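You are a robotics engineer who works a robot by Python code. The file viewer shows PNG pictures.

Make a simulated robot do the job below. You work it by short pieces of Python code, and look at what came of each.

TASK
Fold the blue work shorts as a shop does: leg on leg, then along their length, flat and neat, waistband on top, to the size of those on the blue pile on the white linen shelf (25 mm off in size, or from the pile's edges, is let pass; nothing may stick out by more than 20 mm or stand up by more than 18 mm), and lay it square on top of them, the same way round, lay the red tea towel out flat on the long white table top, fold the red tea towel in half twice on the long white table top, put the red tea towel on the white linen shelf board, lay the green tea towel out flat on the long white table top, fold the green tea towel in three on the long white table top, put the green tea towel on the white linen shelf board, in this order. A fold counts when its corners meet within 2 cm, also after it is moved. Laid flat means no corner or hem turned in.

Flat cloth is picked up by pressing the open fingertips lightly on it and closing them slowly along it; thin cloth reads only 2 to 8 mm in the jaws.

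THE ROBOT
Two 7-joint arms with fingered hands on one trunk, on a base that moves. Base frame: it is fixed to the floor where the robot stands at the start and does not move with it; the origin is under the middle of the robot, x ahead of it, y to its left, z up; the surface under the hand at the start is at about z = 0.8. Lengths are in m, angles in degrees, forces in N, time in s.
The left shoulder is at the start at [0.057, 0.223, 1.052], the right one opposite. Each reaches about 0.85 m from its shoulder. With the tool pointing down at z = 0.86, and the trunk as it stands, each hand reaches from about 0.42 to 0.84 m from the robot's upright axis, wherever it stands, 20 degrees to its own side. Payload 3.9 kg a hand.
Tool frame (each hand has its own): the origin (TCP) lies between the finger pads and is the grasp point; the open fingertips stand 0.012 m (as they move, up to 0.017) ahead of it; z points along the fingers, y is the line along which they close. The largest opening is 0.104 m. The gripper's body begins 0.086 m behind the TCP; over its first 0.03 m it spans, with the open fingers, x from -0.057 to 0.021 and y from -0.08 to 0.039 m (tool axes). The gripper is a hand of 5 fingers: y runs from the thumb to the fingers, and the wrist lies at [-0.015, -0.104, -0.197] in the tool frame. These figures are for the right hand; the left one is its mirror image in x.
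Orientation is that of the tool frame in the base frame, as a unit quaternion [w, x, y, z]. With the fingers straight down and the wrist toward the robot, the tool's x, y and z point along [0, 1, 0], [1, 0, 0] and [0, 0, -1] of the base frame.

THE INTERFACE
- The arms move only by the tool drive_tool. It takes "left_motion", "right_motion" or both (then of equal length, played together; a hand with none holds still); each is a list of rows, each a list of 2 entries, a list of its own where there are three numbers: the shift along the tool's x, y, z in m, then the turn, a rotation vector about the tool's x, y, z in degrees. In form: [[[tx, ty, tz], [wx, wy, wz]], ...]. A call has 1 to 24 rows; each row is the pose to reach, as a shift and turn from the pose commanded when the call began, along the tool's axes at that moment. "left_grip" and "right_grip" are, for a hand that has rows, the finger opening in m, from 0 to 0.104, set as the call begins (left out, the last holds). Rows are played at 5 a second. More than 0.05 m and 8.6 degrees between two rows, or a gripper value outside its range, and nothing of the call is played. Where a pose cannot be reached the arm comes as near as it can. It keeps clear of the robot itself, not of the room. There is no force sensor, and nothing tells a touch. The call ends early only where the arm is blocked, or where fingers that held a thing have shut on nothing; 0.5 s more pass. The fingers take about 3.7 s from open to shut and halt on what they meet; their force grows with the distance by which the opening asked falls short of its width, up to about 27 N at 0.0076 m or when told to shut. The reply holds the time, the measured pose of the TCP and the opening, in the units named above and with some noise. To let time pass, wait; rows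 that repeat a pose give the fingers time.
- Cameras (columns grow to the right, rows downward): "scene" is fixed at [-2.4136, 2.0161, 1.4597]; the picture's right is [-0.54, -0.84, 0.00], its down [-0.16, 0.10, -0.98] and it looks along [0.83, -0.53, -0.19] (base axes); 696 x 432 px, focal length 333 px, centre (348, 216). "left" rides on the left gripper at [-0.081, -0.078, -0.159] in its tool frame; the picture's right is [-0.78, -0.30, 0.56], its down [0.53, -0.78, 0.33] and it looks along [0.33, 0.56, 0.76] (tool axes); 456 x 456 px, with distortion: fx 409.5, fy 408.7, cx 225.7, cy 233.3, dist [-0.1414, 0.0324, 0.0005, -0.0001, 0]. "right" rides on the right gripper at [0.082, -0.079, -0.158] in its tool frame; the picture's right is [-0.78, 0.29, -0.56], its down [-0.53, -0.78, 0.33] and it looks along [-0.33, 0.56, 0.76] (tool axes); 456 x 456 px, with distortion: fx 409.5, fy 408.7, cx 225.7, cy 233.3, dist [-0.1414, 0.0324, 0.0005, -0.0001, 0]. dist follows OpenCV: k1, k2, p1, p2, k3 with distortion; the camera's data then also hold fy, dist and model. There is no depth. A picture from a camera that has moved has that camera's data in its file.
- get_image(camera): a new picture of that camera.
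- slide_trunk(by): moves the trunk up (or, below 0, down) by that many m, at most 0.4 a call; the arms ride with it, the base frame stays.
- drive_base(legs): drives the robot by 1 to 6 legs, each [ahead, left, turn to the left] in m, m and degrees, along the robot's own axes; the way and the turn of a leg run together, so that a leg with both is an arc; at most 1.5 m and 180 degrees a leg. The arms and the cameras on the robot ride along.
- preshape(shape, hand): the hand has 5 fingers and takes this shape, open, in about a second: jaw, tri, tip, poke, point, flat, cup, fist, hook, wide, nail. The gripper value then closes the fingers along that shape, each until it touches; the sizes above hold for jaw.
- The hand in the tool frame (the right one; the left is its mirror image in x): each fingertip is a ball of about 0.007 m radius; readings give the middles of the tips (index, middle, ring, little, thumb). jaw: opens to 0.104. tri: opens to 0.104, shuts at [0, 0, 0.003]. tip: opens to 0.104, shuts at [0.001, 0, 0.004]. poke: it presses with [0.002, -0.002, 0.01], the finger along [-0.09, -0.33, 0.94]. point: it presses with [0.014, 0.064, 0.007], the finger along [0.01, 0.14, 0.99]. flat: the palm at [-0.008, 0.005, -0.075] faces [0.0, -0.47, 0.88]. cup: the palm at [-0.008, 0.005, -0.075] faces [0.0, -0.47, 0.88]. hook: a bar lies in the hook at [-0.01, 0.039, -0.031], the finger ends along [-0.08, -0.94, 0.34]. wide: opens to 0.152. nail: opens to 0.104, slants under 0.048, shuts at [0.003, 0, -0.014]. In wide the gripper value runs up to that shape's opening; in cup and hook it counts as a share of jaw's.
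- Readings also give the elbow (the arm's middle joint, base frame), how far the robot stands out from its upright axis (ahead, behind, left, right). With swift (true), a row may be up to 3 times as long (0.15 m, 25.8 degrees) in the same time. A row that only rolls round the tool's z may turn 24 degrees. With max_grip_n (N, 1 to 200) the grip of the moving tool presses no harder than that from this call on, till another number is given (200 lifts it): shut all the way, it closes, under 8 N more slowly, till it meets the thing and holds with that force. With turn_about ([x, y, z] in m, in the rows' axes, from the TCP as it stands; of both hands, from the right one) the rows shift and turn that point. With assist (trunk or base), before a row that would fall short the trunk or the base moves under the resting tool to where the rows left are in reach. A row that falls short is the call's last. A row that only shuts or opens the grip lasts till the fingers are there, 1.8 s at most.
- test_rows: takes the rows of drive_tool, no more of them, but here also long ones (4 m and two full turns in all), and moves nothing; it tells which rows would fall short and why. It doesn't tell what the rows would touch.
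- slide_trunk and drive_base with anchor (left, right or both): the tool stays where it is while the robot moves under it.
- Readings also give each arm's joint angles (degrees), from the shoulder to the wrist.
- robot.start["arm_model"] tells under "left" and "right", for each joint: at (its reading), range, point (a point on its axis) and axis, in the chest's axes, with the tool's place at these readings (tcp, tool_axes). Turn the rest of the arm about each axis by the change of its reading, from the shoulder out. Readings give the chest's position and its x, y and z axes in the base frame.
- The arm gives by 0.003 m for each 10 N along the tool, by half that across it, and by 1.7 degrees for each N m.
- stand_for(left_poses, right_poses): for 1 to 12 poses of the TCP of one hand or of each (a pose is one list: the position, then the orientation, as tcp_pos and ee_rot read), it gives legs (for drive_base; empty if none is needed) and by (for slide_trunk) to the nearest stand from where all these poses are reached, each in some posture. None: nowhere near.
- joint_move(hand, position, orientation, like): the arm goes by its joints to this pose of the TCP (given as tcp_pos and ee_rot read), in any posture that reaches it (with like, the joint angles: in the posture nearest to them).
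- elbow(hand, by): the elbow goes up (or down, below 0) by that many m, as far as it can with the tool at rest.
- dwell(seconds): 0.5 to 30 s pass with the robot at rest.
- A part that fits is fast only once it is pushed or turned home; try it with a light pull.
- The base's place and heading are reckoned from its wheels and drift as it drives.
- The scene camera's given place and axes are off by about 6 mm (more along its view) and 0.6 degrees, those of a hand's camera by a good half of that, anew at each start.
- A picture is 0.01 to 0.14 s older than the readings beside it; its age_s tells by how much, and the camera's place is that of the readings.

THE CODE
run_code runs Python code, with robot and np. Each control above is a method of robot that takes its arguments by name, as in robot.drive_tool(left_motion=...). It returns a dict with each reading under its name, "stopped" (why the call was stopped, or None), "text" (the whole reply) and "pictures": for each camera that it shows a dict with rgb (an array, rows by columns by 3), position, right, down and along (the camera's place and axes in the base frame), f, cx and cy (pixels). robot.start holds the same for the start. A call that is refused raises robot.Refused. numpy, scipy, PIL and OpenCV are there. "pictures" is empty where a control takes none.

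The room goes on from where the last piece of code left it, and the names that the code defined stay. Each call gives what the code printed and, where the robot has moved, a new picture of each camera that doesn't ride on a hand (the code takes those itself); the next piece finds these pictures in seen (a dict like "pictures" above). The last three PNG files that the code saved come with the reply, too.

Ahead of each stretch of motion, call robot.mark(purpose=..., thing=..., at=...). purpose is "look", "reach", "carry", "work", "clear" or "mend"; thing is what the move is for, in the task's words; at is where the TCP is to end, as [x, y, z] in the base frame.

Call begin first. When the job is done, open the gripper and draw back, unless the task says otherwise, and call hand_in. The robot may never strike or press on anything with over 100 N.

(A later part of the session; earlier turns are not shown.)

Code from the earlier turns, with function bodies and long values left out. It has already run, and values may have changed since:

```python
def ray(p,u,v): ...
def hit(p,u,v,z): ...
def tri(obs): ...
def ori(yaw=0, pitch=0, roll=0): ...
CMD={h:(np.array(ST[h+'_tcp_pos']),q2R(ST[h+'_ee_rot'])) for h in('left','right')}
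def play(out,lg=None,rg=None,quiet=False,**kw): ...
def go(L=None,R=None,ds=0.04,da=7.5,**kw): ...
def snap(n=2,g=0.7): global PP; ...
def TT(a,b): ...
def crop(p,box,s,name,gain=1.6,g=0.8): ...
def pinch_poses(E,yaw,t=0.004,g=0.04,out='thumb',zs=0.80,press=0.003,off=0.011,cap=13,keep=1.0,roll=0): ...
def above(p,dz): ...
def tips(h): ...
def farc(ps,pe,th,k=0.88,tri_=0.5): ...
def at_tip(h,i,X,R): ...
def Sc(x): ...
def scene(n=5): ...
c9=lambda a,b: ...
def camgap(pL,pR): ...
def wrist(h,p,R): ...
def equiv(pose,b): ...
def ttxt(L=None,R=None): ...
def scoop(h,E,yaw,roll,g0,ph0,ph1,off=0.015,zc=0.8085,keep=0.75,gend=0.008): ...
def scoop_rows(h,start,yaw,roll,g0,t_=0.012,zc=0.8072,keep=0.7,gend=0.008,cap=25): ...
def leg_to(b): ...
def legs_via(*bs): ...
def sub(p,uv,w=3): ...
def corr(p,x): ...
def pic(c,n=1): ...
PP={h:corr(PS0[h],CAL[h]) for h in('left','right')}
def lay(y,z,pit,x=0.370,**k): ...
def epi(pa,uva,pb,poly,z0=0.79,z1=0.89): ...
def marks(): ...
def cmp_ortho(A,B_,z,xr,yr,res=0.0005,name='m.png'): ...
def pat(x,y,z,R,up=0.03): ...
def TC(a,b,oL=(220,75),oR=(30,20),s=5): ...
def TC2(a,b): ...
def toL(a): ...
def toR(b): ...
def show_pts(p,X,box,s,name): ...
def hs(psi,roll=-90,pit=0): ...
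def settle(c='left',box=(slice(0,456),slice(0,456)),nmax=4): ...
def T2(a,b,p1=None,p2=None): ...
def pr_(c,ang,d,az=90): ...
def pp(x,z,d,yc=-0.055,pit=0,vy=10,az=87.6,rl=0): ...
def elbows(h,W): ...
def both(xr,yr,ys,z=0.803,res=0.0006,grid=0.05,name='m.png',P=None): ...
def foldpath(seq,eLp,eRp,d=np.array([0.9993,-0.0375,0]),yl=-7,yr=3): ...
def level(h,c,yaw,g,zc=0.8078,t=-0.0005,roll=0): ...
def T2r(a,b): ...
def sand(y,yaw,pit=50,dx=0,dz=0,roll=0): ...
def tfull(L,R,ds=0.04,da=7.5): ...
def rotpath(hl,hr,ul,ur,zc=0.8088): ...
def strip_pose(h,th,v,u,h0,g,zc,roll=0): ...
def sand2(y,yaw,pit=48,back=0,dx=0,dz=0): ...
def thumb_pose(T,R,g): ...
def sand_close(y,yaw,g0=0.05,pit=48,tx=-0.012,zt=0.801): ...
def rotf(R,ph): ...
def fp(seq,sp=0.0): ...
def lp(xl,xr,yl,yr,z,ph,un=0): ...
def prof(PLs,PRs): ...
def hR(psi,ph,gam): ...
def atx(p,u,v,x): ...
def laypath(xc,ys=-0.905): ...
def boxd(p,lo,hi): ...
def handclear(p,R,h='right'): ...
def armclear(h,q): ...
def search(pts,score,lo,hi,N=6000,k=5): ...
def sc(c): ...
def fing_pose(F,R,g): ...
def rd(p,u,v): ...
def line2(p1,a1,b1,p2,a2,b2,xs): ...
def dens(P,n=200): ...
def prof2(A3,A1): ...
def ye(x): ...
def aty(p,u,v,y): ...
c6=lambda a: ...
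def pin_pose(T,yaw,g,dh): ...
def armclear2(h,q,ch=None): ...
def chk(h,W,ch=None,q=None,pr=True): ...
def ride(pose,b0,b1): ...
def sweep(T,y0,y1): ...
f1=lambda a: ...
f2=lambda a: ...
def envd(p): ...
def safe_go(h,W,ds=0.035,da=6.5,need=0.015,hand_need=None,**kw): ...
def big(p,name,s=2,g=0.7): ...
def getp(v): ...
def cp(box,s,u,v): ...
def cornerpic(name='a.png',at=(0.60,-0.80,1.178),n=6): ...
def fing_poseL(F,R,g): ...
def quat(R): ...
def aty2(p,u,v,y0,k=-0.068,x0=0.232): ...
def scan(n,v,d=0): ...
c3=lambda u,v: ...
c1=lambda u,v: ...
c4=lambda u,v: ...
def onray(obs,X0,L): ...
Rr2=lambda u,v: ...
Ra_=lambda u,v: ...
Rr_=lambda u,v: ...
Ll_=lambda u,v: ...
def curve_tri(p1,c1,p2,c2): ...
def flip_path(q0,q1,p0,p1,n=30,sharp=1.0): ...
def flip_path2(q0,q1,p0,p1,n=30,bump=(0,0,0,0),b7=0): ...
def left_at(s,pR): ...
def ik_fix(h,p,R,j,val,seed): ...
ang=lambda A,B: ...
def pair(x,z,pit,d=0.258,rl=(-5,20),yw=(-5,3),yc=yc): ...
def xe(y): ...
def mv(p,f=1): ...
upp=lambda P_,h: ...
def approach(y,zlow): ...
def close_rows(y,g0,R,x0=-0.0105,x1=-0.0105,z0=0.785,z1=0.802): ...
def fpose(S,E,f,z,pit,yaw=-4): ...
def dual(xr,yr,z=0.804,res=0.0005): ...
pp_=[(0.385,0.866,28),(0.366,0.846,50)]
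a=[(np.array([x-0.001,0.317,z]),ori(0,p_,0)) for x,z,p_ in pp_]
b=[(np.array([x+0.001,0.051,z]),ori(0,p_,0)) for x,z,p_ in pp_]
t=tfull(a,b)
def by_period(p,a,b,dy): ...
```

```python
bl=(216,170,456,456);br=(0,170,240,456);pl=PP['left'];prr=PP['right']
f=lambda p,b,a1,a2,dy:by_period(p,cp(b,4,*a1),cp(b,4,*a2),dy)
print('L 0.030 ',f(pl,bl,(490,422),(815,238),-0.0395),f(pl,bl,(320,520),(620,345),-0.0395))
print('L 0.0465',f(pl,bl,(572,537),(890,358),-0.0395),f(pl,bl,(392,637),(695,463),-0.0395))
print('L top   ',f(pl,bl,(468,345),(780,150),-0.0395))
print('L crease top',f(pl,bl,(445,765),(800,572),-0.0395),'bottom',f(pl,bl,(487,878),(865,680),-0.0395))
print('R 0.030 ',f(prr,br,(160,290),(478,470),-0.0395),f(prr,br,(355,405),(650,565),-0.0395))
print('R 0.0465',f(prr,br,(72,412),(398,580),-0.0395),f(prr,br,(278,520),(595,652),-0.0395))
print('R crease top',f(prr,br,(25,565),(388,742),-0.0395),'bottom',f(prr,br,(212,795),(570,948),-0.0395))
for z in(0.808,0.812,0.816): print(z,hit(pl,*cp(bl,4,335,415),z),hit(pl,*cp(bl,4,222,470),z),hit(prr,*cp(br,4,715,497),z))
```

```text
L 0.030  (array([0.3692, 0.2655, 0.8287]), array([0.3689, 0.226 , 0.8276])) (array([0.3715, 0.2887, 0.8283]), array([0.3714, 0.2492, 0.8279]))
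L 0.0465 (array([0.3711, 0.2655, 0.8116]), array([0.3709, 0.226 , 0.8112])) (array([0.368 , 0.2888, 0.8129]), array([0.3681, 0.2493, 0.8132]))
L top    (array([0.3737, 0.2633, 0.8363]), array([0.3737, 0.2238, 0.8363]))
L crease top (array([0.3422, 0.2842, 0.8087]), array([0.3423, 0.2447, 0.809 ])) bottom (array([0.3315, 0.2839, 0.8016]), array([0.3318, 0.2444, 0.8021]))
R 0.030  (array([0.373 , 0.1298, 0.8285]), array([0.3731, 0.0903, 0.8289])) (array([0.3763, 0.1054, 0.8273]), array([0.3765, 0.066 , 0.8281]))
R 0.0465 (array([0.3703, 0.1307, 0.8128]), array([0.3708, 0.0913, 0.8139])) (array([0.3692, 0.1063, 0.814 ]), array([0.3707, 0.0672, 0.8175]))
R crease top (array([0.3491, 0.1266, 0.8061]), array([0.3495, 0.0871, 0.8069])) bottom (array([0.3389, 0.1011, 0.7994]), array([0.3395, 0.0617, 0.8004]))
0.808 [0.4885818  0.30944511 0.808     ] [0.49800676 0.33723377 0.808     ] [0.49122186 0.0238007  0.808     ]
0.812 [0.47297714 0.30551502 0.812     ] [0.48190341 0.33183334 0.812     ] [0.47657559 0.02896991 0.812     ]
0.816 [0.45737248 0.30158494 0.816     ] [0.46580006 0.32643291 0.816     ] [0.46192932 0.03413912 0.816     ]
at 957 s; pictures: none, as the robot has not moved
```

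```python
pp_=[(0.40,0.876,48),(0.46,0.922,42),(0.508,0.913,35),(0.472,0.922,45),(0.436,0.899,52),(0.402,0.868,53),(0.377,0.843,53),(0.366,0.829,53)]
a=[(np.array([x-0.0015,0.316,z]),ori(0,p_,0)) for x,z,p_ in pp_];b=[(np.array([x+0.0015,0.050,z]),ori(0,p_,0)) for x,z,p_ in pp_]
t=tfull(a,b);print(t)
for c_ in[(0,-0.068,-0.06),(0,-0.08,-0.10),(0,-0.104,-0.197)]: print((a[-1][0]+a[-1][1]@np.array(c_)).round(3))
if t.startswith('every'):
    go(a,b,ds=0.02,da=6);snap(5);pl=PP['left'];prr=PP['right'];crop(pl,bl,4,'a.png',1.6);crop(prr,br,4,'b.png',1.6)
```

```text
every row is in reach
[0.276 0.316 0.811]
[0.236 0.316 0.825]
[0.145 0.316 0.864]
t 962.3 stop None base [-0.0546, 0.1831, -0.8] chest [-0.0679, 0.1828, 1.1527] trunk [-0.268, 0.124]
  left [0.3653 0.3166 0.8285] err [ 0.0008  0.0006 -0.0005] 0.2 gap 0.0 q [56.1, 41.2, -115.9, 121.7, -51.2, -98.2, 111.3]
  right [0.3681 0.0501 0.8285] err [ 0.0006  0.0001 -0.0005] 0.4 gap 0.0 q [19.4, 42.4, -71.8, 121.2, -63.5, -71.7, 95.3]
at 962 s; pictures: scene, h.png, a.png, b.png
```

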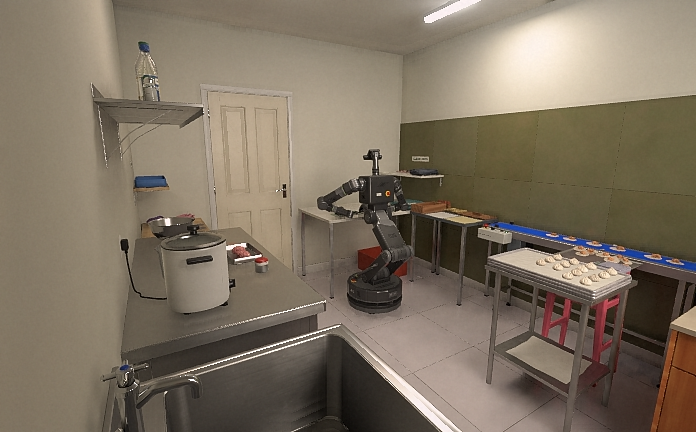

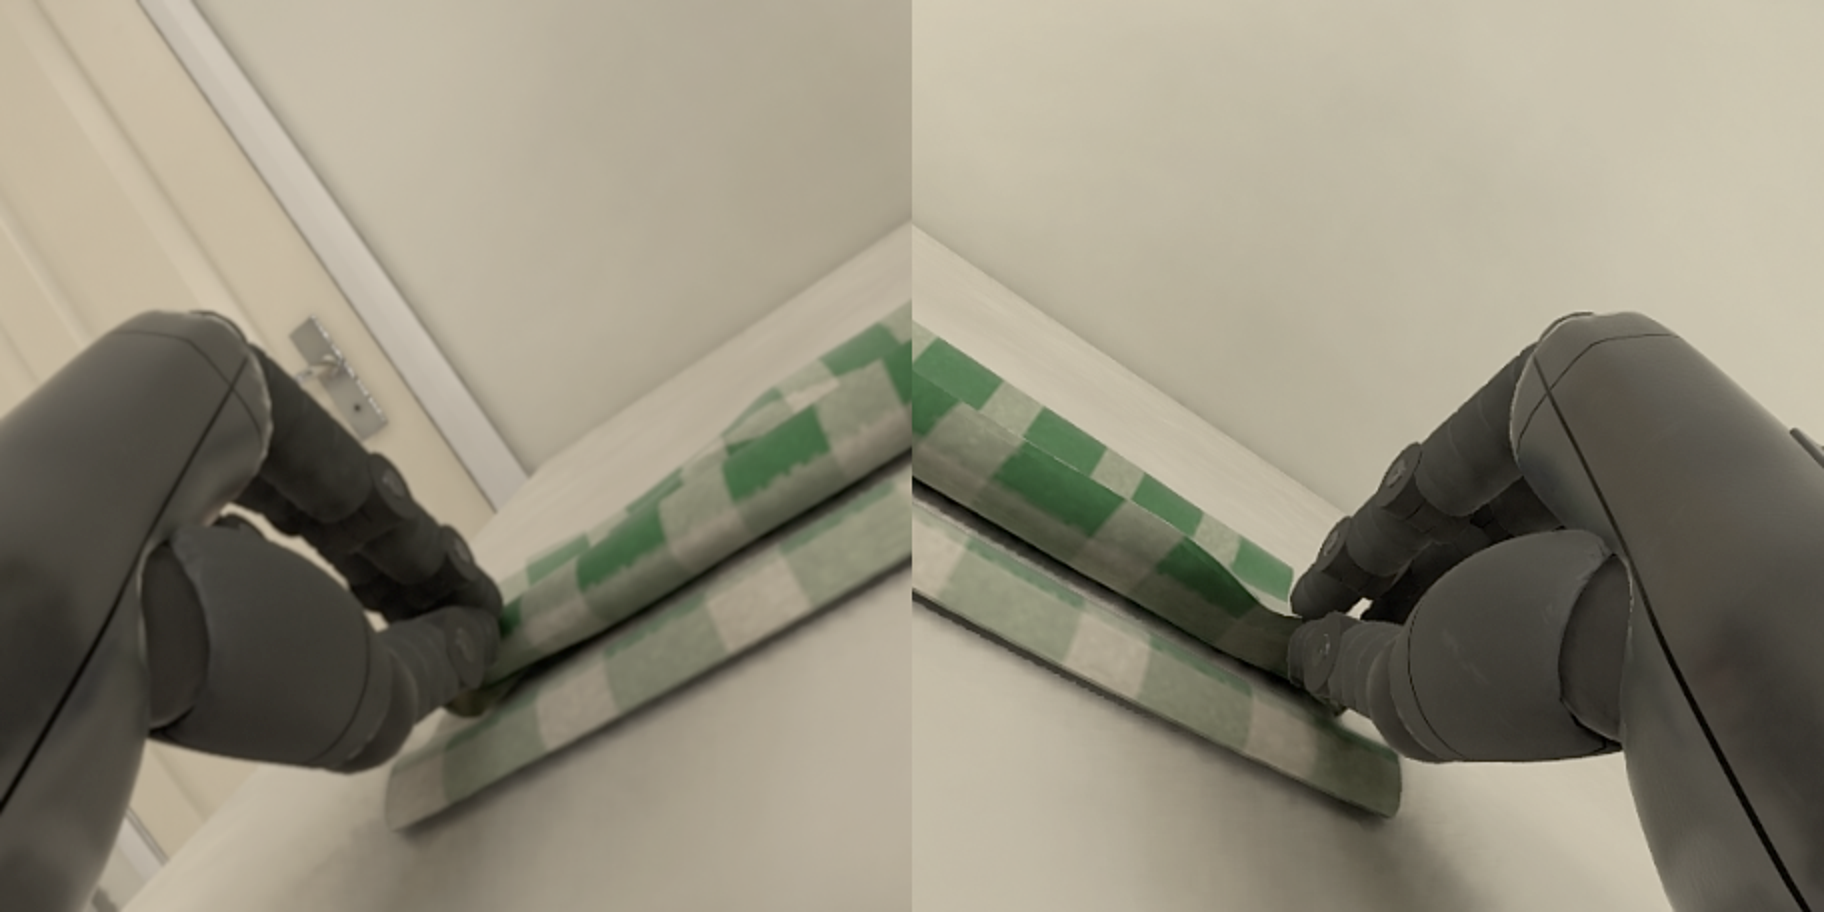

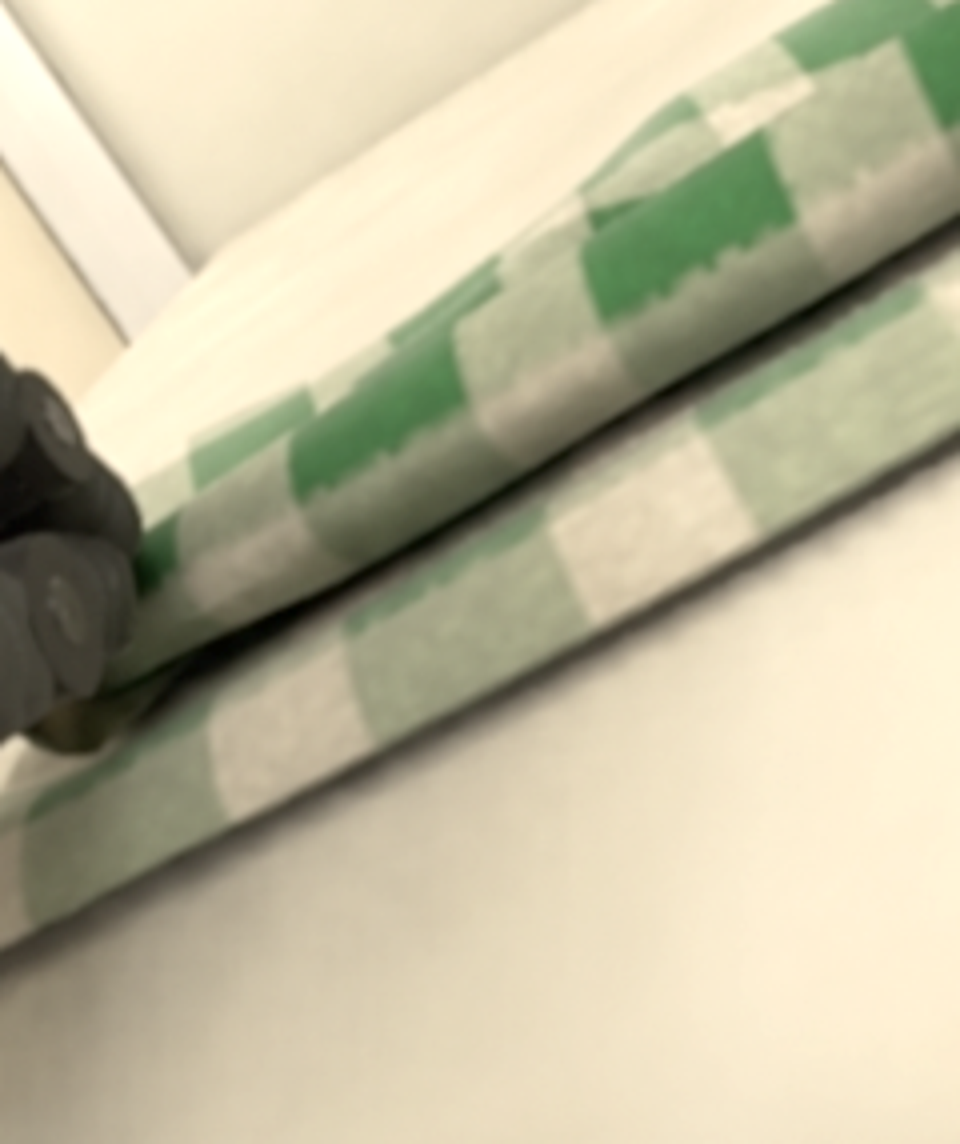

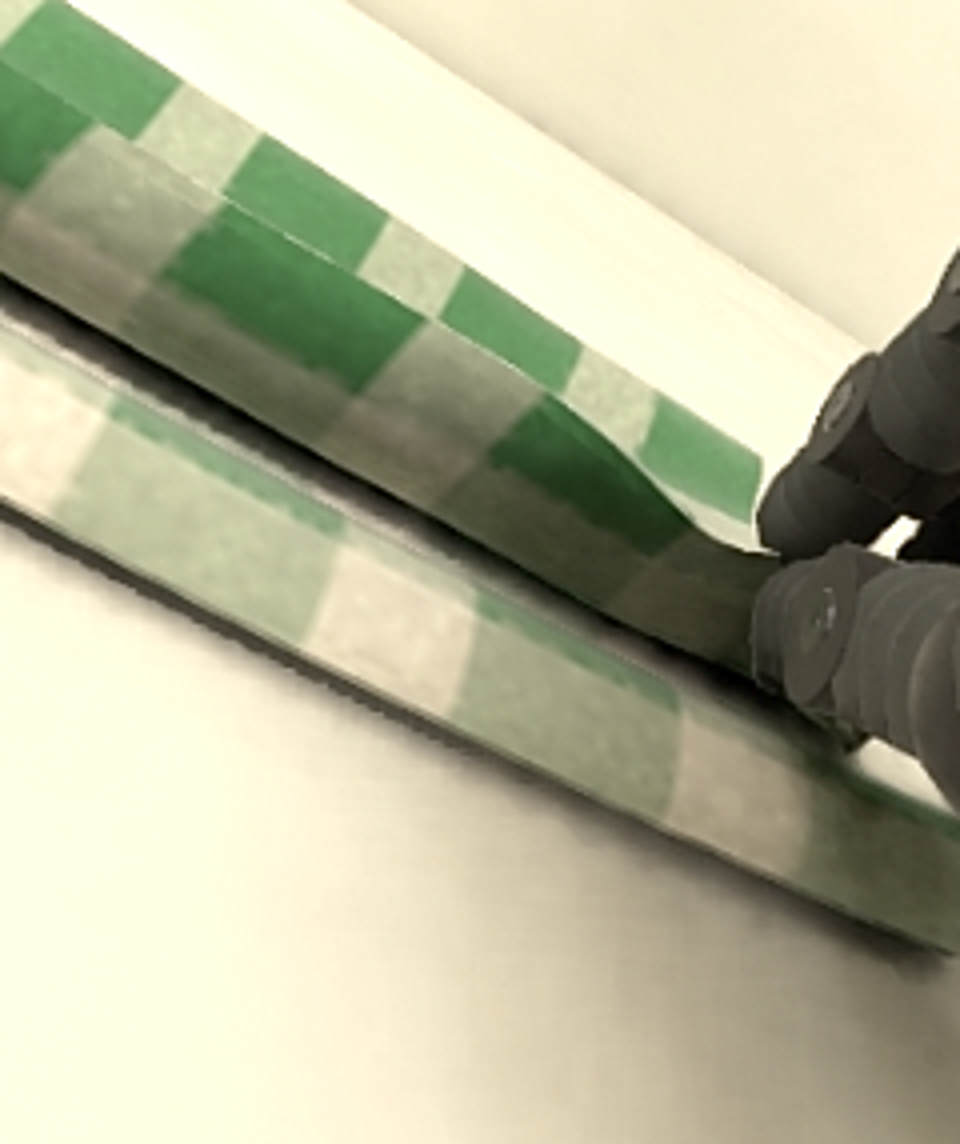

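```python
print('L 0.030 ',f(pl,bl,(470,410),(797,222),-0.0395),f(pl,bl,(300,505),(610,328),-0.0395))
print('L top   ',f(pl,bl,(452,325),(765,128),-0.0395))
print('L crease top',f(pl,bl,(343,640),(705,430),-0.0395),'bottom',f(pl,bl,(378,745),(765,530),-0.0395))
print('R 0.030 ',f(prr,br,(160,275),(487,460),-0.0395),f(prr,br,(355,395),(655,555),-0.0395))
print('R crease top',f(prr,br,(108,418),(475,608),-0.0395),'bottom',f(prr,br,(52,520),(450,727),-0.0395))
print('R crease2 top',f(prr,br,(180,80),(388,215),-0.0395),f(prr,br,(263,133),(465,265),-0.0395))
```

```text
L 0.030  (array([0.3679, 0.2658, 0.8152]), array([0.3677, 0.2263, 0.8141])) (array([0.3674, 0.2878, 0.816 ]), array([0.3672, 0.2483, 0.8151]))
L top    (array([0.3732, 0.2629, 0.8233]), array([0.3732, 0.2234, 0.8232]))
L crease top (array([0.3399, 0.2837, 0.809 ]), array([0.34  , 0.2442, 0.8092])) bottom (array([0.33  , 0.2835, 0.8019]), array([0.3301, 0.244 , 0.8022]))
R 0.030  (array([0.3698, 0.1298, 0.8147]), array([0.37  , 0.0903, 0.8152])) (array([0.3759, 0.1055, 0.8125]), array([0.3762, 0.066 , 0.8136]))
R crease top (array([0.3502, 0.1265, 0.8059]), array([0.3506, 0.087 , 0.8068])) bottom (array([0.3358, 0.1259, 0.8008]), array([0.3359, 0.0864, 0.8009]))
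R crease2 top (array([0.4722, 0.1458, 0.8155]), array([0.4721, 0.1063, 0.8148])) (array([0.4735, 0.1304, 0.8152]), array([0.4733, 0.0909, 0.8143]))
at 962 s; pictures: none, as the robot has not moved
```

```python
robot.mark(purpose='clear',thing='green tea towel',at=[0.37,0.18,0.88])
def rel_rows(h):
    p0,R0=CMD[h];T0=p0+R0@np.array([0,-0.008,0.003]);rows=[]
    for i in range(1,9):
        g=min(0.0056*i,0.042);f_=i/8
        rows.append(thumb_pose(T0+np.array([-0.022*f_**1.5,0,0.006*f_]),ori(0,53-12*f_,0),g))
    return rows
rl_,rr_=rel_rows('left'),rel_rows('right')
a=[thumb_pose([0.312,0.316,0.838],ori(0,30,0),0.042),(np.array([0.375,0.312,0.885]),ori(0,5,0))];b=[thumb_pose([0.315,0.05,0.838],ori(0,30,0),0.042),(np.array([0.378,0.054,0.885]),ori(0,5,0))]
t=tfull([rl_[-1]]+a,[rr_[-1]]+b);print(t)
if t.startswith('every'):
    play({'left':rl_,'right':rr_},lg=0.042,rg=0.042,quiet=True)
    go(a,b,ds=0.02);snap(5);dual((0.28,0.56),(-0.02,0.40),z=0.81)
```

```text
every row is in reach
t 967.0 stop None base [-0.0546, 0.1831, -0.8] chest [-0.0666, 0.183, 1.1518] trunk [-0.268, 0.124]
  left [0.3763 0.3121 0.8839] err [ 0.0013  0.0001 -0.0011] 0.0 gap 0.0418 q [78.9, 46.2, -91.2, 130.5, 32.8, -85.0, 87.9]
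  right [0.3789 0.0533 0.8831] err [ 0.0009 -0.0007 -0.0019] 0.3 gap 0.0425 q [43.2, 35.5, -51.0, 129.4, 19.9, -98.2, 59.9]
at 967 s; pictures: scene, h.png, m.png
```

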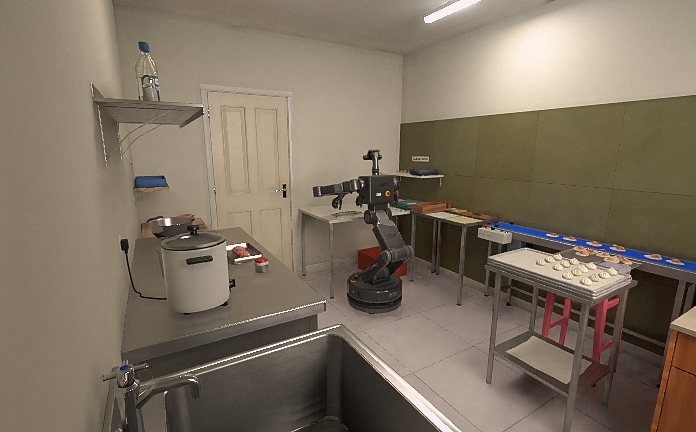

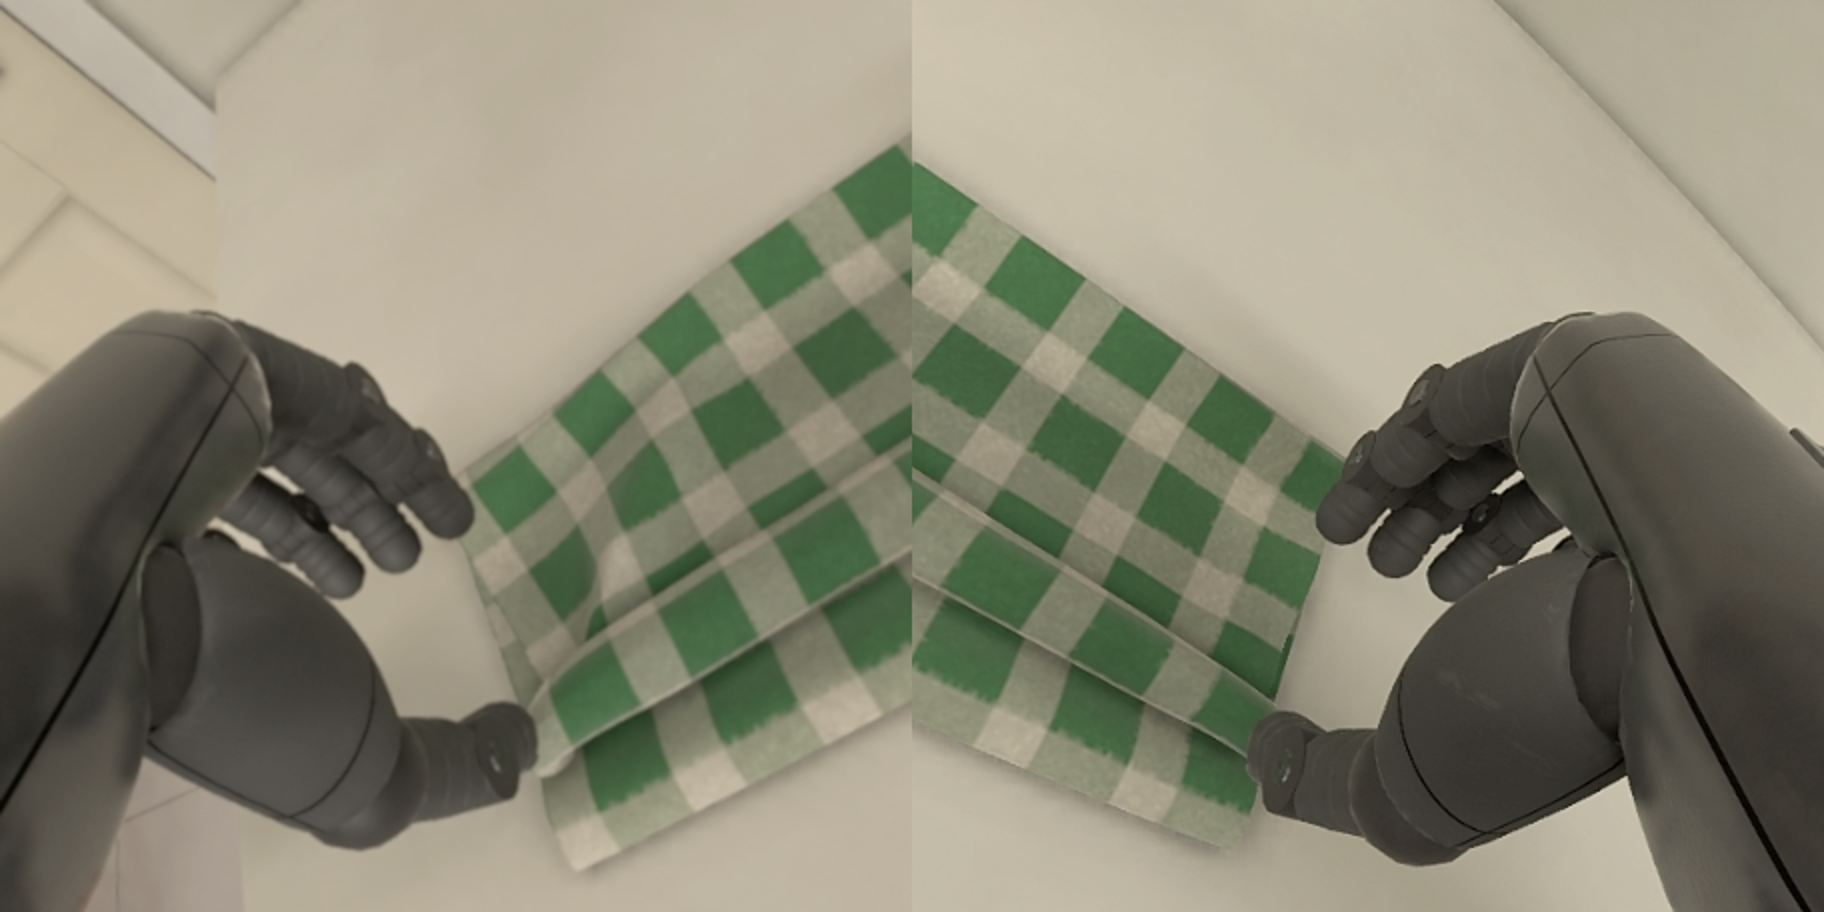

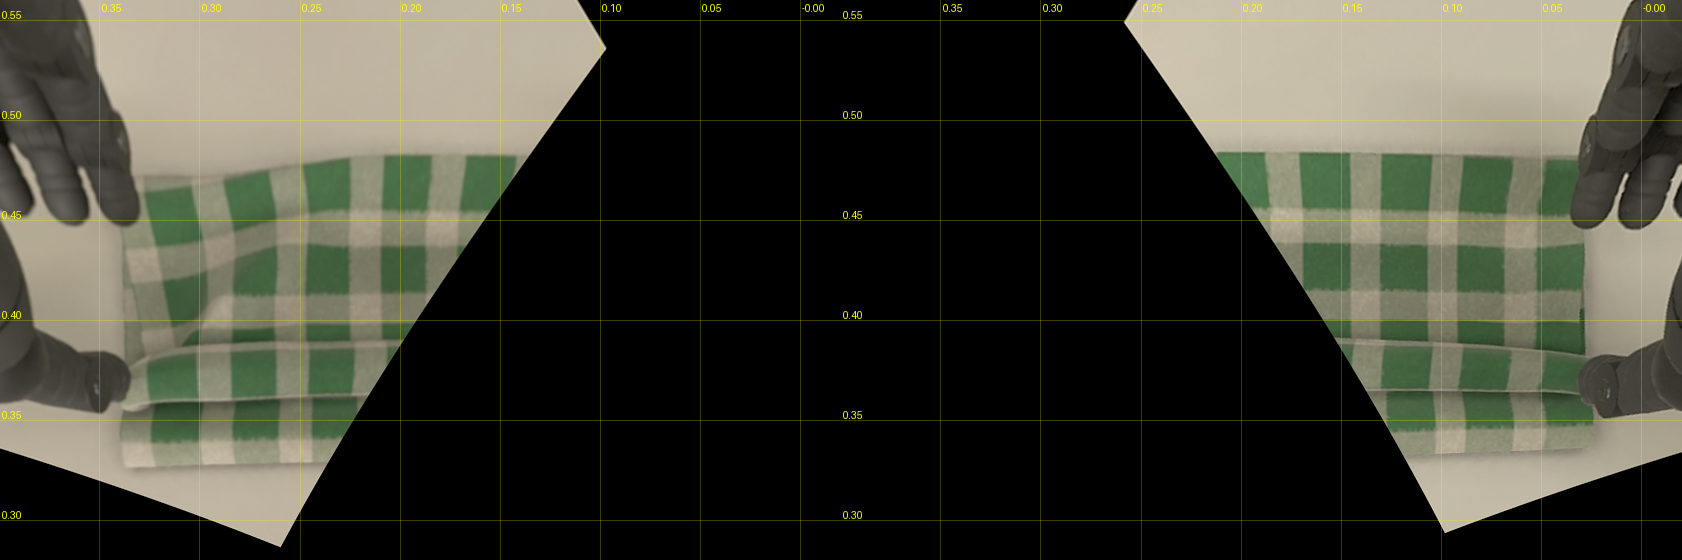

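```python
pl=PP['left'];prr=PP['right'];bl=(250,200,456,446);br=(0,210,206,446)
crop(pl,bl,4,'a.png',1.6);crop(prr,br,4,'b.png',1.6);print(pl['position'],prr['position'])
```

```text
[0.2820622  0.23056956 1.0322875 ] [0.28796845 0.1301976  1.03328456]
at 967 s; pictures: a.png, b.png
```

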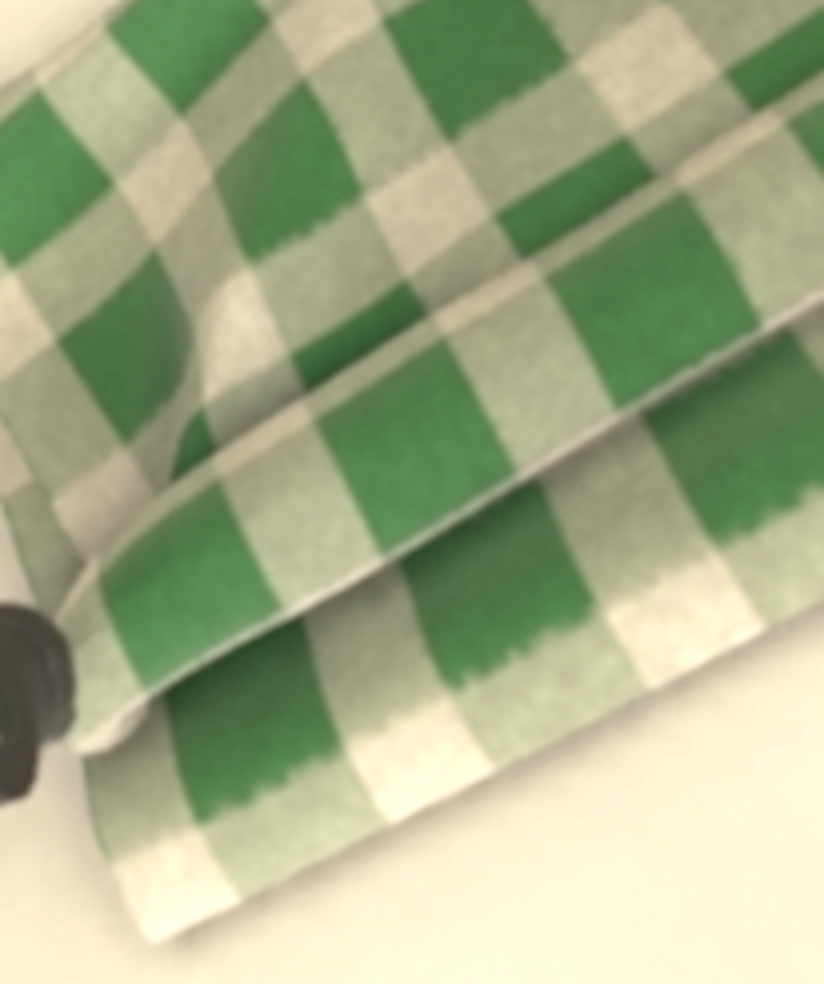

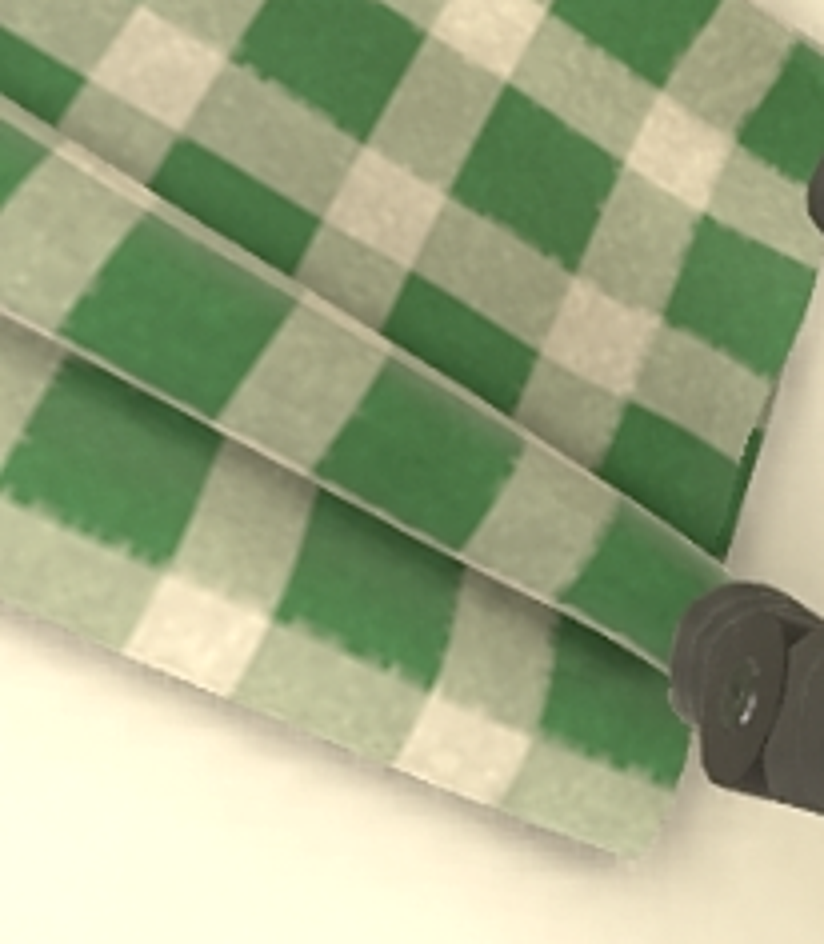

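```python
print('L hem edge',f(pl,bl,(305,395),(530,255),-0.0395),f(pl,bl,(430,318),(675,172),-0.0395))
print('L .006',f(pl,bl,(315,418),(545,275),-0.0395),f(pl,bl,(445,338),(690,193),-0.0395),f(pl,bl,(220,482),(445,338),-0.0395))
print('L .030',f(pl,bl,(388,555),(618,408),-0.0395),f(pl,bl,(515,472),(760,328),-0.0395))
print('L flap band2',f(pl,bl,(293,355),(495,215),-0.0395),'band3',f(pl,bl,(365,192),(575,65),-0.0395))
print('R hem edge',f(prr,br,(150,190),(392,343),-0.0395),f(prr,br,(300,288),(530,435),-0.0395))
print('R .006',f(prr,br,(148,212),(388,360),-0.0395),f(prr,br,(298,302),(525,447),-0.0395),f(prr,br,(388,360),(615,508),-0.0395))
print('R .030',f(prr,br,(62,330),(312,472),-0.0395),f(prr,br,(215,420),(462,553),-0.0395))
print('R flap band2',f(prr,br,(188,140),(415,272),-0.0395),f(prr,br,(325,218),(540,352),-0.0395))
# against known column positions
def at_y(p,b,a,y):
    o=np.array(p['position']);r_=ray(p,*cp(b,4,*a));return (o+r_*(y-o[1])/r_[1]).round(4)
print([at_y(pl,bl,(100,575),y) for y in(0.321,0.324,0.327)]);print([at_y(prr,br,(615,508),y) for y in(0.049,0.052,0.055)])
```

```text
L hem edge (array([0.3904, 0.2854, 0.8065]), array([0.3912, 0.2459, 0.8069])) (array([0.3875, 0.2622, 0.8135]), array([0.3875, 0.2227, 0.8134]))
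L .006 (array([0.385 , 0.2848, 0.8092]), array([0.386 , 0.2454, 0.8097])) (array([0.3849, 0.262 , 0.8109]), array([0.3848, 0.2225, 0.8108])) (array([0.3815, 0.3009, 0.8138]), array([0.3831, 0.2615, 0.8146]))
L .030 (array([0.3648, 0.2861, 0.7991]), array([0.3672, 0.2467, 0.8   ])) (array([0.3668, 0.264 , 0.7987]), array([0.3675, 0.2245, 0.799 ]))
L flap band2 (array([0.4039, 0.2875, 0.7934]), array([0.4062, 0.2482, 0.7946])) band3 (array([0.4234, 0.2647, 0.7925]), array([0.4228, 0.2252, 0.7922]))
R hem edge (array([0.3879, 0.1298, 0.8154]), array([0.3863, 0.0904, 0.8146])) (array([0.3864, 0.1056, 0.8154]), array([0.3842, 0.0662, 0.8144]))
R .006 (array([0.387 , 0.1285, 0.8107]), array([0.3857, 0.089 , 0.8101])) (array([0.386 , 0.1045, 0.8117]), array([0.3838, 0.0651, 0.8107])) (array([0.381 , 0.091 , 0.8208]), array([0.3783, 0.0517, 0.8196]))
R .030 (array([0.3692, 0.1298, 0.8028]), array([0.3684, 0.0903, 0.8025])) (array([0.3665, 0.1064, 0.8083]), array([0.366 , 0.0669, 0.8081]))
R flap band2 (array([0.4048, 0.1291, 0.8004]), array([0.4049, 0.0896, 0.8004])) (array([0.4039, 0.106 , 0.8029]), array([0.4027, 0.0665, 0.8023]))
[array([0.3745, 0.321 , 0.8213]), array([0.3776, 0.324 , 0.8143]), array([0.3806, 0.327 , 0.8073])]
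[array([0.3814, 0.049 , 0.8122]), array([0.378 , 0.052 , 0.8203]), array([0.3745, 0.055 , 0.8285])]
at 967 s; pictures: none, as the robot has not moved
```

```python
pl0,pr0_=pl,prr;bl0,br0=bl,br
def fpose2(F,R,g): return (np.array(F)-R@np.array([0,g/2+0.007,0.004]),R)
Rc_=ori(0,-16,0);g0=0.042
yL,yR=0.305,0.058
a=[fpose2([0.407,yL,0.835],Rc_,g0)];b=[fpose2([0.407,yR,0.835],Rc_,g0)]
t=tfull(a,b);print(t)
if t.startswith('every'):
    robot.mark(purpose='mend',thing='green tea towel',at=[0.362,0.18,0.822])
    go(a,b,ds=0.02);snap(6);pl=PP['left'];prr=PP['right'];bl=(190,190,456,436);br=(0,190,266,436)
    crop(pl,bl,4,'a.png',1.6);crop(prr,br,4,'b.png',1.6);print(tips('left').round(3))
```

```text
every row is in reach
t 968.2 stop None base [-0.0546, 0.1831, -0.8] chest [-0.0663, 0.183, 1.1526] trunk [-0.268, 0.124]
  left [0.3824 0.3046 0.8452] err [ 0.0012 -0.0004 -0.0014] 0.3 gap 0.0418 q [78.6, 40.8, -88.5, 113.2, 56.2, -81.1, 75.0]
  right [0.3822 0.0575 0.8448] err [ 0.001  -0.0005 -0.0018] 0.2 gap 0.0425 q [47.2, 29.8, -48.9, 112.5, 37.6, -103.0, 54.0]
[[0.408 0.299 0.833]
 [0.407 0.315 0.835]
 [0.409 0.332 0.837]
 [0.416 0.348 0.848]
 [0.354 0.305 0.851]]
at 968 s; pictures: scene, h.png, a.png, b.png
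```

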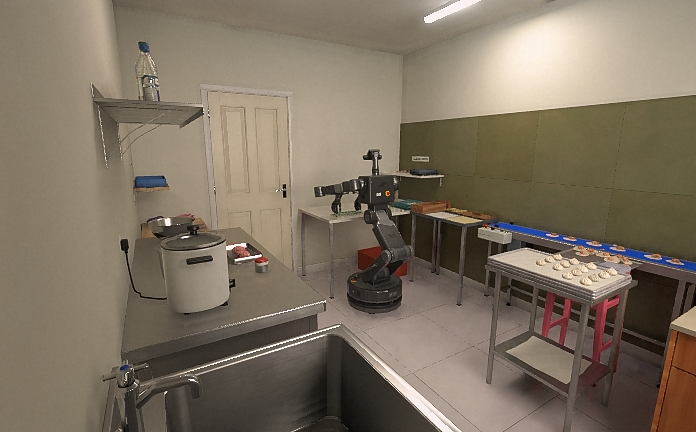

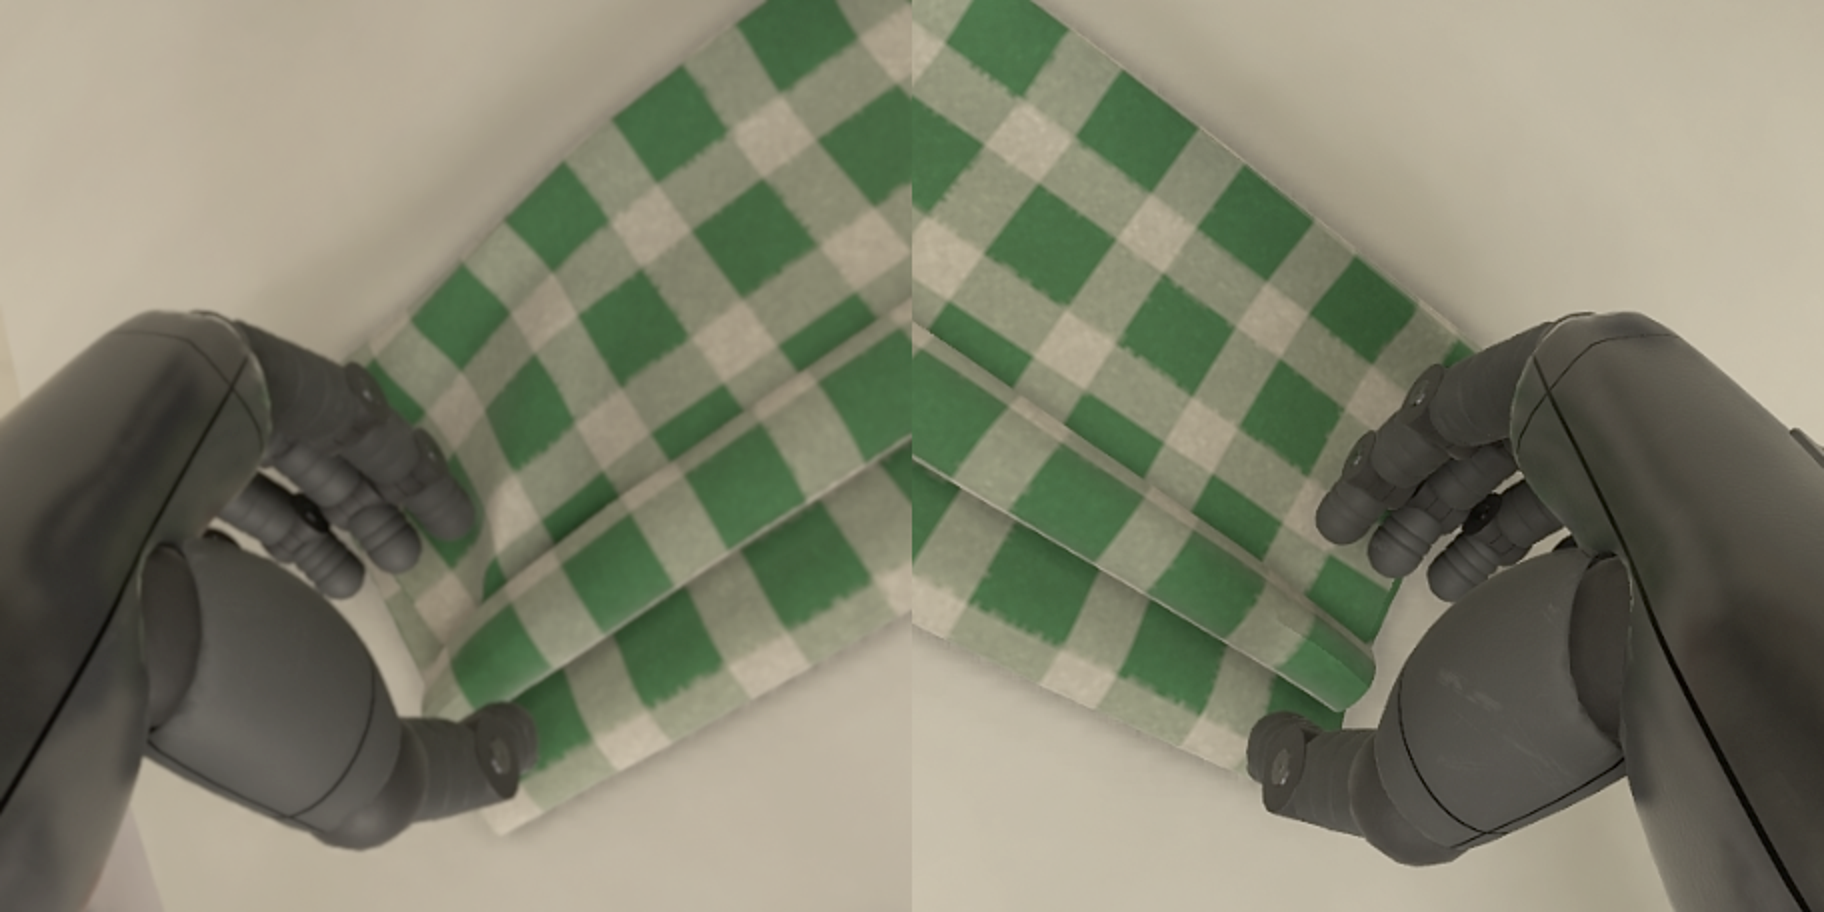

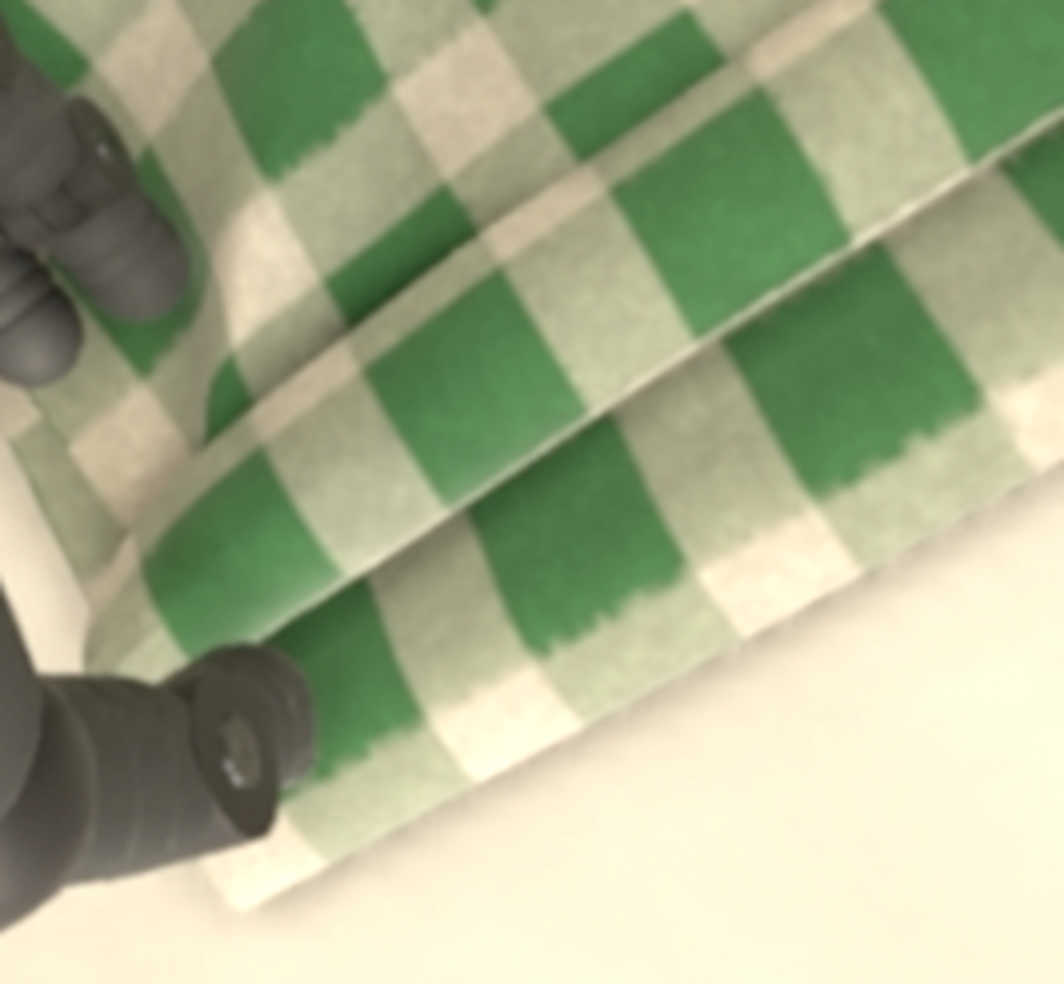

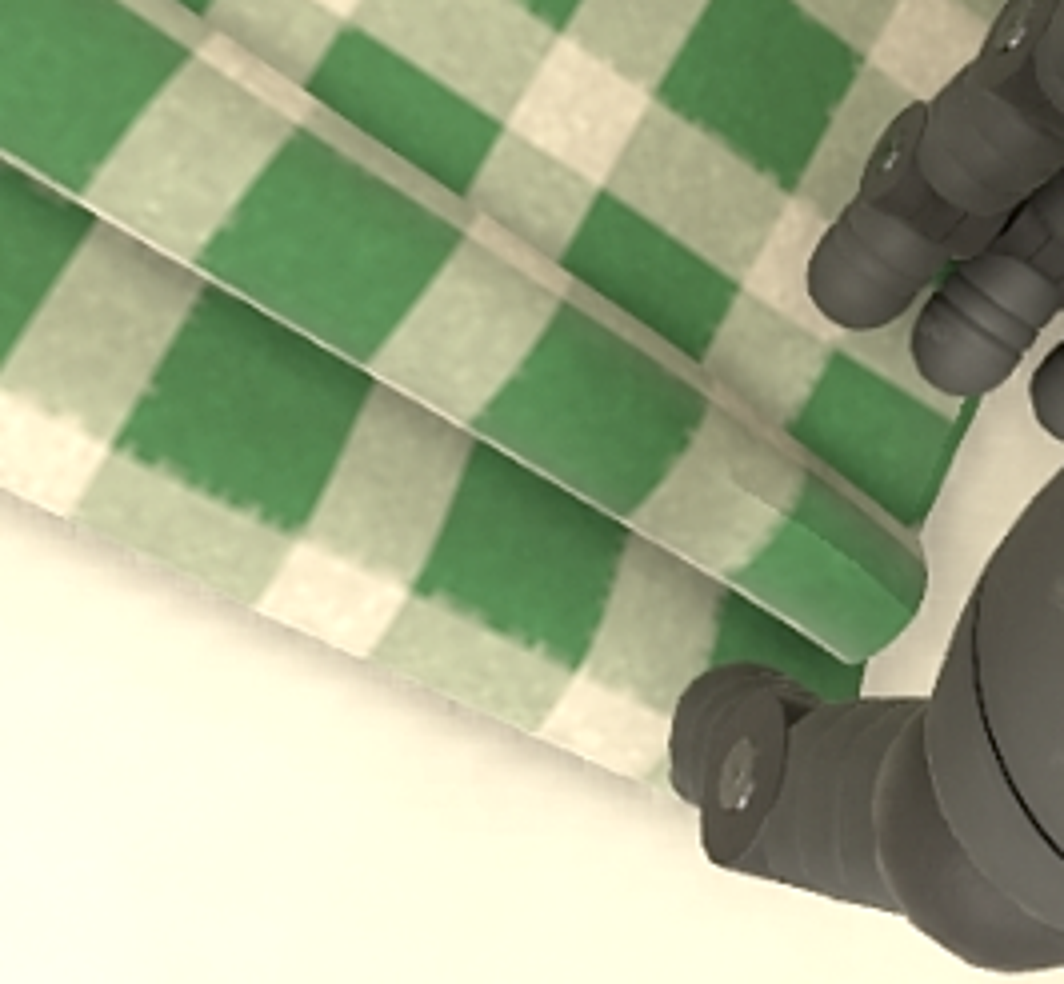

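```python
def T2(p0,b0,a0,p1,b1,a1):
    X,e=tri([(p0,*cp(b0,4,*a0)),(p1,*cp(b1,4,*a1))]);return X.round(4).tolist(),e[0]
for nm,a0,a1 in[('edge .285',(305,395),(350,335)),('edge .262',(430,318),(480,235)),('edge .30',(213,458),(250,415)),('edge .324',(95,560),(130,535)),('.006 .285',(315,418),(365,370)),('.006 .30',(220,482),(265,448)),('.006 .324',(100,575),(143,565)),('.030 .285',(388,555),(447,507)),('.030 .30',(282,610),(342,578)),('flap b2 .285',(293,355),(326,280)),('flap b2 .30',(205,410),(232,357)),('flap b3 .324',(125,445),(145,378)),('flap b3 .285',(250,265),(272,182)),('inner',(340,748),(423,722))]:
    print('L',nm,T2(pl0,bl0,a0,pl,bl,a1))
for nm,a0,a1 in[('edge .105',(300,288),(478,210)),('edge .09',(392,343),(572,275)),('edge .066',(530,435),(712,378)),('.006 .066',(525,447),(708,400)),('.006 .052',(615,508),(803,468)),('.030 .066',(462,553),(630,515)),('.030 .052',(558,600),(730,580)),('flap b2 .066',(540,352),(738,288)),('flap b2 .052',(628,400),(835,350)),('inner',(430,693),(582,668))]:
    print('R',nm,T2(pr0_,br0,a0,prr,br,a1))
```

```text
L edge .285 ([0.3882, 0.2844, 0.811], 0.0001)
L edge .262 ([0.3913, 0.2634, 0.8058], 0.0002)
L edge .30 ([0.3855, 0.3008, 0.8139], 0.0004)
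L edge .324 ([0.3797, 0.3238, 0.8156], 0.0004)
L .006 .285 ([0.3825, 0.2837, 0.8148], 0.0002)
L .006 .30 ([0.3803, 0.3002, 0.8167], 0.0002)
L .006 .324 ([0.3745, 0.3212, 0.8217], 0.0003)
L .030 .285 ([0.3627, 0.2852, 0.8056], 0.0007)
L .030 .30 ([0.3611, 0.3013, 0.8104], 0.0005)
L flap b2 .285 ([0.3973, 0.2847, 0.8065], 0.0003)
L flap b2 .30 ([0.3938, 0.2995, 0.8126], 0.0005)
L flap b3 .324 ([0.4005, 0.3171, 0.8027], 0.0001)
L flap b3 .285 ([0.4116, 0.2831, 0.8121], 0.0)
L inner ([0.3401, 0.3012, 0.8097], 0.0003)
R edge .105 ([0.392, 0.1037, 0.803], 0.0005)
R edge .09 ([0.3911, 0.0883, 0.804], 0.0002)
R edge .066 ([0.3894, 0.0631, 0.8025], 0.0003)
R .006 .066 ([0.3858, 0.0637, 0.8062], 0.0001)
R .006 .052 ([0.3846, 0.0462, 0.8048], 0.0001)
R .030 .066 ([0.3673, 0.0656, 0.8048], 0.0003)
R .030 .052 ([0.3657, 0.0509, 0.8102], 0.0005)
R flap b2 .066 ([0.4016, 0.0671, 0.8046], 0.0001)
R flap b2 .052 ([0.4009, 0.0511, 0.8068], 0.0004)
R inner ([0.3468, 0.0622, 0.8064], 0.0005)
at 968 s; pictures: none, as the robot has not moved
```

```python
gq=0.028
def tp(h,xt,zc,t_,g=gq,y=None): return level(h,(xt+g/2+0.008,(yL if h=='left' else yR) if y is None else y),0,g,zc=zc,t=t_)
a=[tp('left',0.386,0.836,-0.003),tp('left',0.381,0.8225,-0.003),tp('left',0.351,0.821,-0.003)]
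b=[tp('right',0.390,0.833,-0.0025),tp('right',0.385,0.8185,-0.0025),tp('right',0.355,0.818,-0.0025)]
t=tfull(a,b);print(t)
if t.startswith('every'):
    go(a[:1],b[:1],ds=0.012,da=4,lg=gq,rg=gq,quiet=True)
    go(a[1:],b[1:],ds=0.006);snap(5);crop(PP['left'],bl,4,'a.png',1.6);crop(PP['right'],br,4,'b.png',1.6);print(tips('left').round(4)[[0,1,4]],tips('right').round(4)[[0,1,4]])
```

```text
every row is in reach
t 972.5 stop None base [-0.0546, 0.1831, -0.8] chest [-0.0668, 0.183, 1.1529] trunk [-0.268, 0.124]
  left [0.3739 0.3047 0.822 ] err [ 0.0009 -0.0003 -0.0011] 0.1 gap 0.0295 q [73.0, 43.0, -92.8, 122.4, 33.5, -80.2, 86.1]
  right [0.3776 0.0578 0.8193] err [ 0.0006 -0.0002 -0.001 ] 0.3 gap 0.026 q [38.9, 34.1, -53.1, 121.2, 20.2, -92.7, 58.5]
[[0.3946 0.2989 0.8164]
 [0.3947 0.3157 0.8167]
 [0.3523 0.3048 0.8201]] [[0.3983 0.0637 0.8152]
 [0.399  0.0469 0.8148]
 [0.3557 0.0579 0.8166]]
at 973 s; pictures: scene, h.png, a.png, b.png
```

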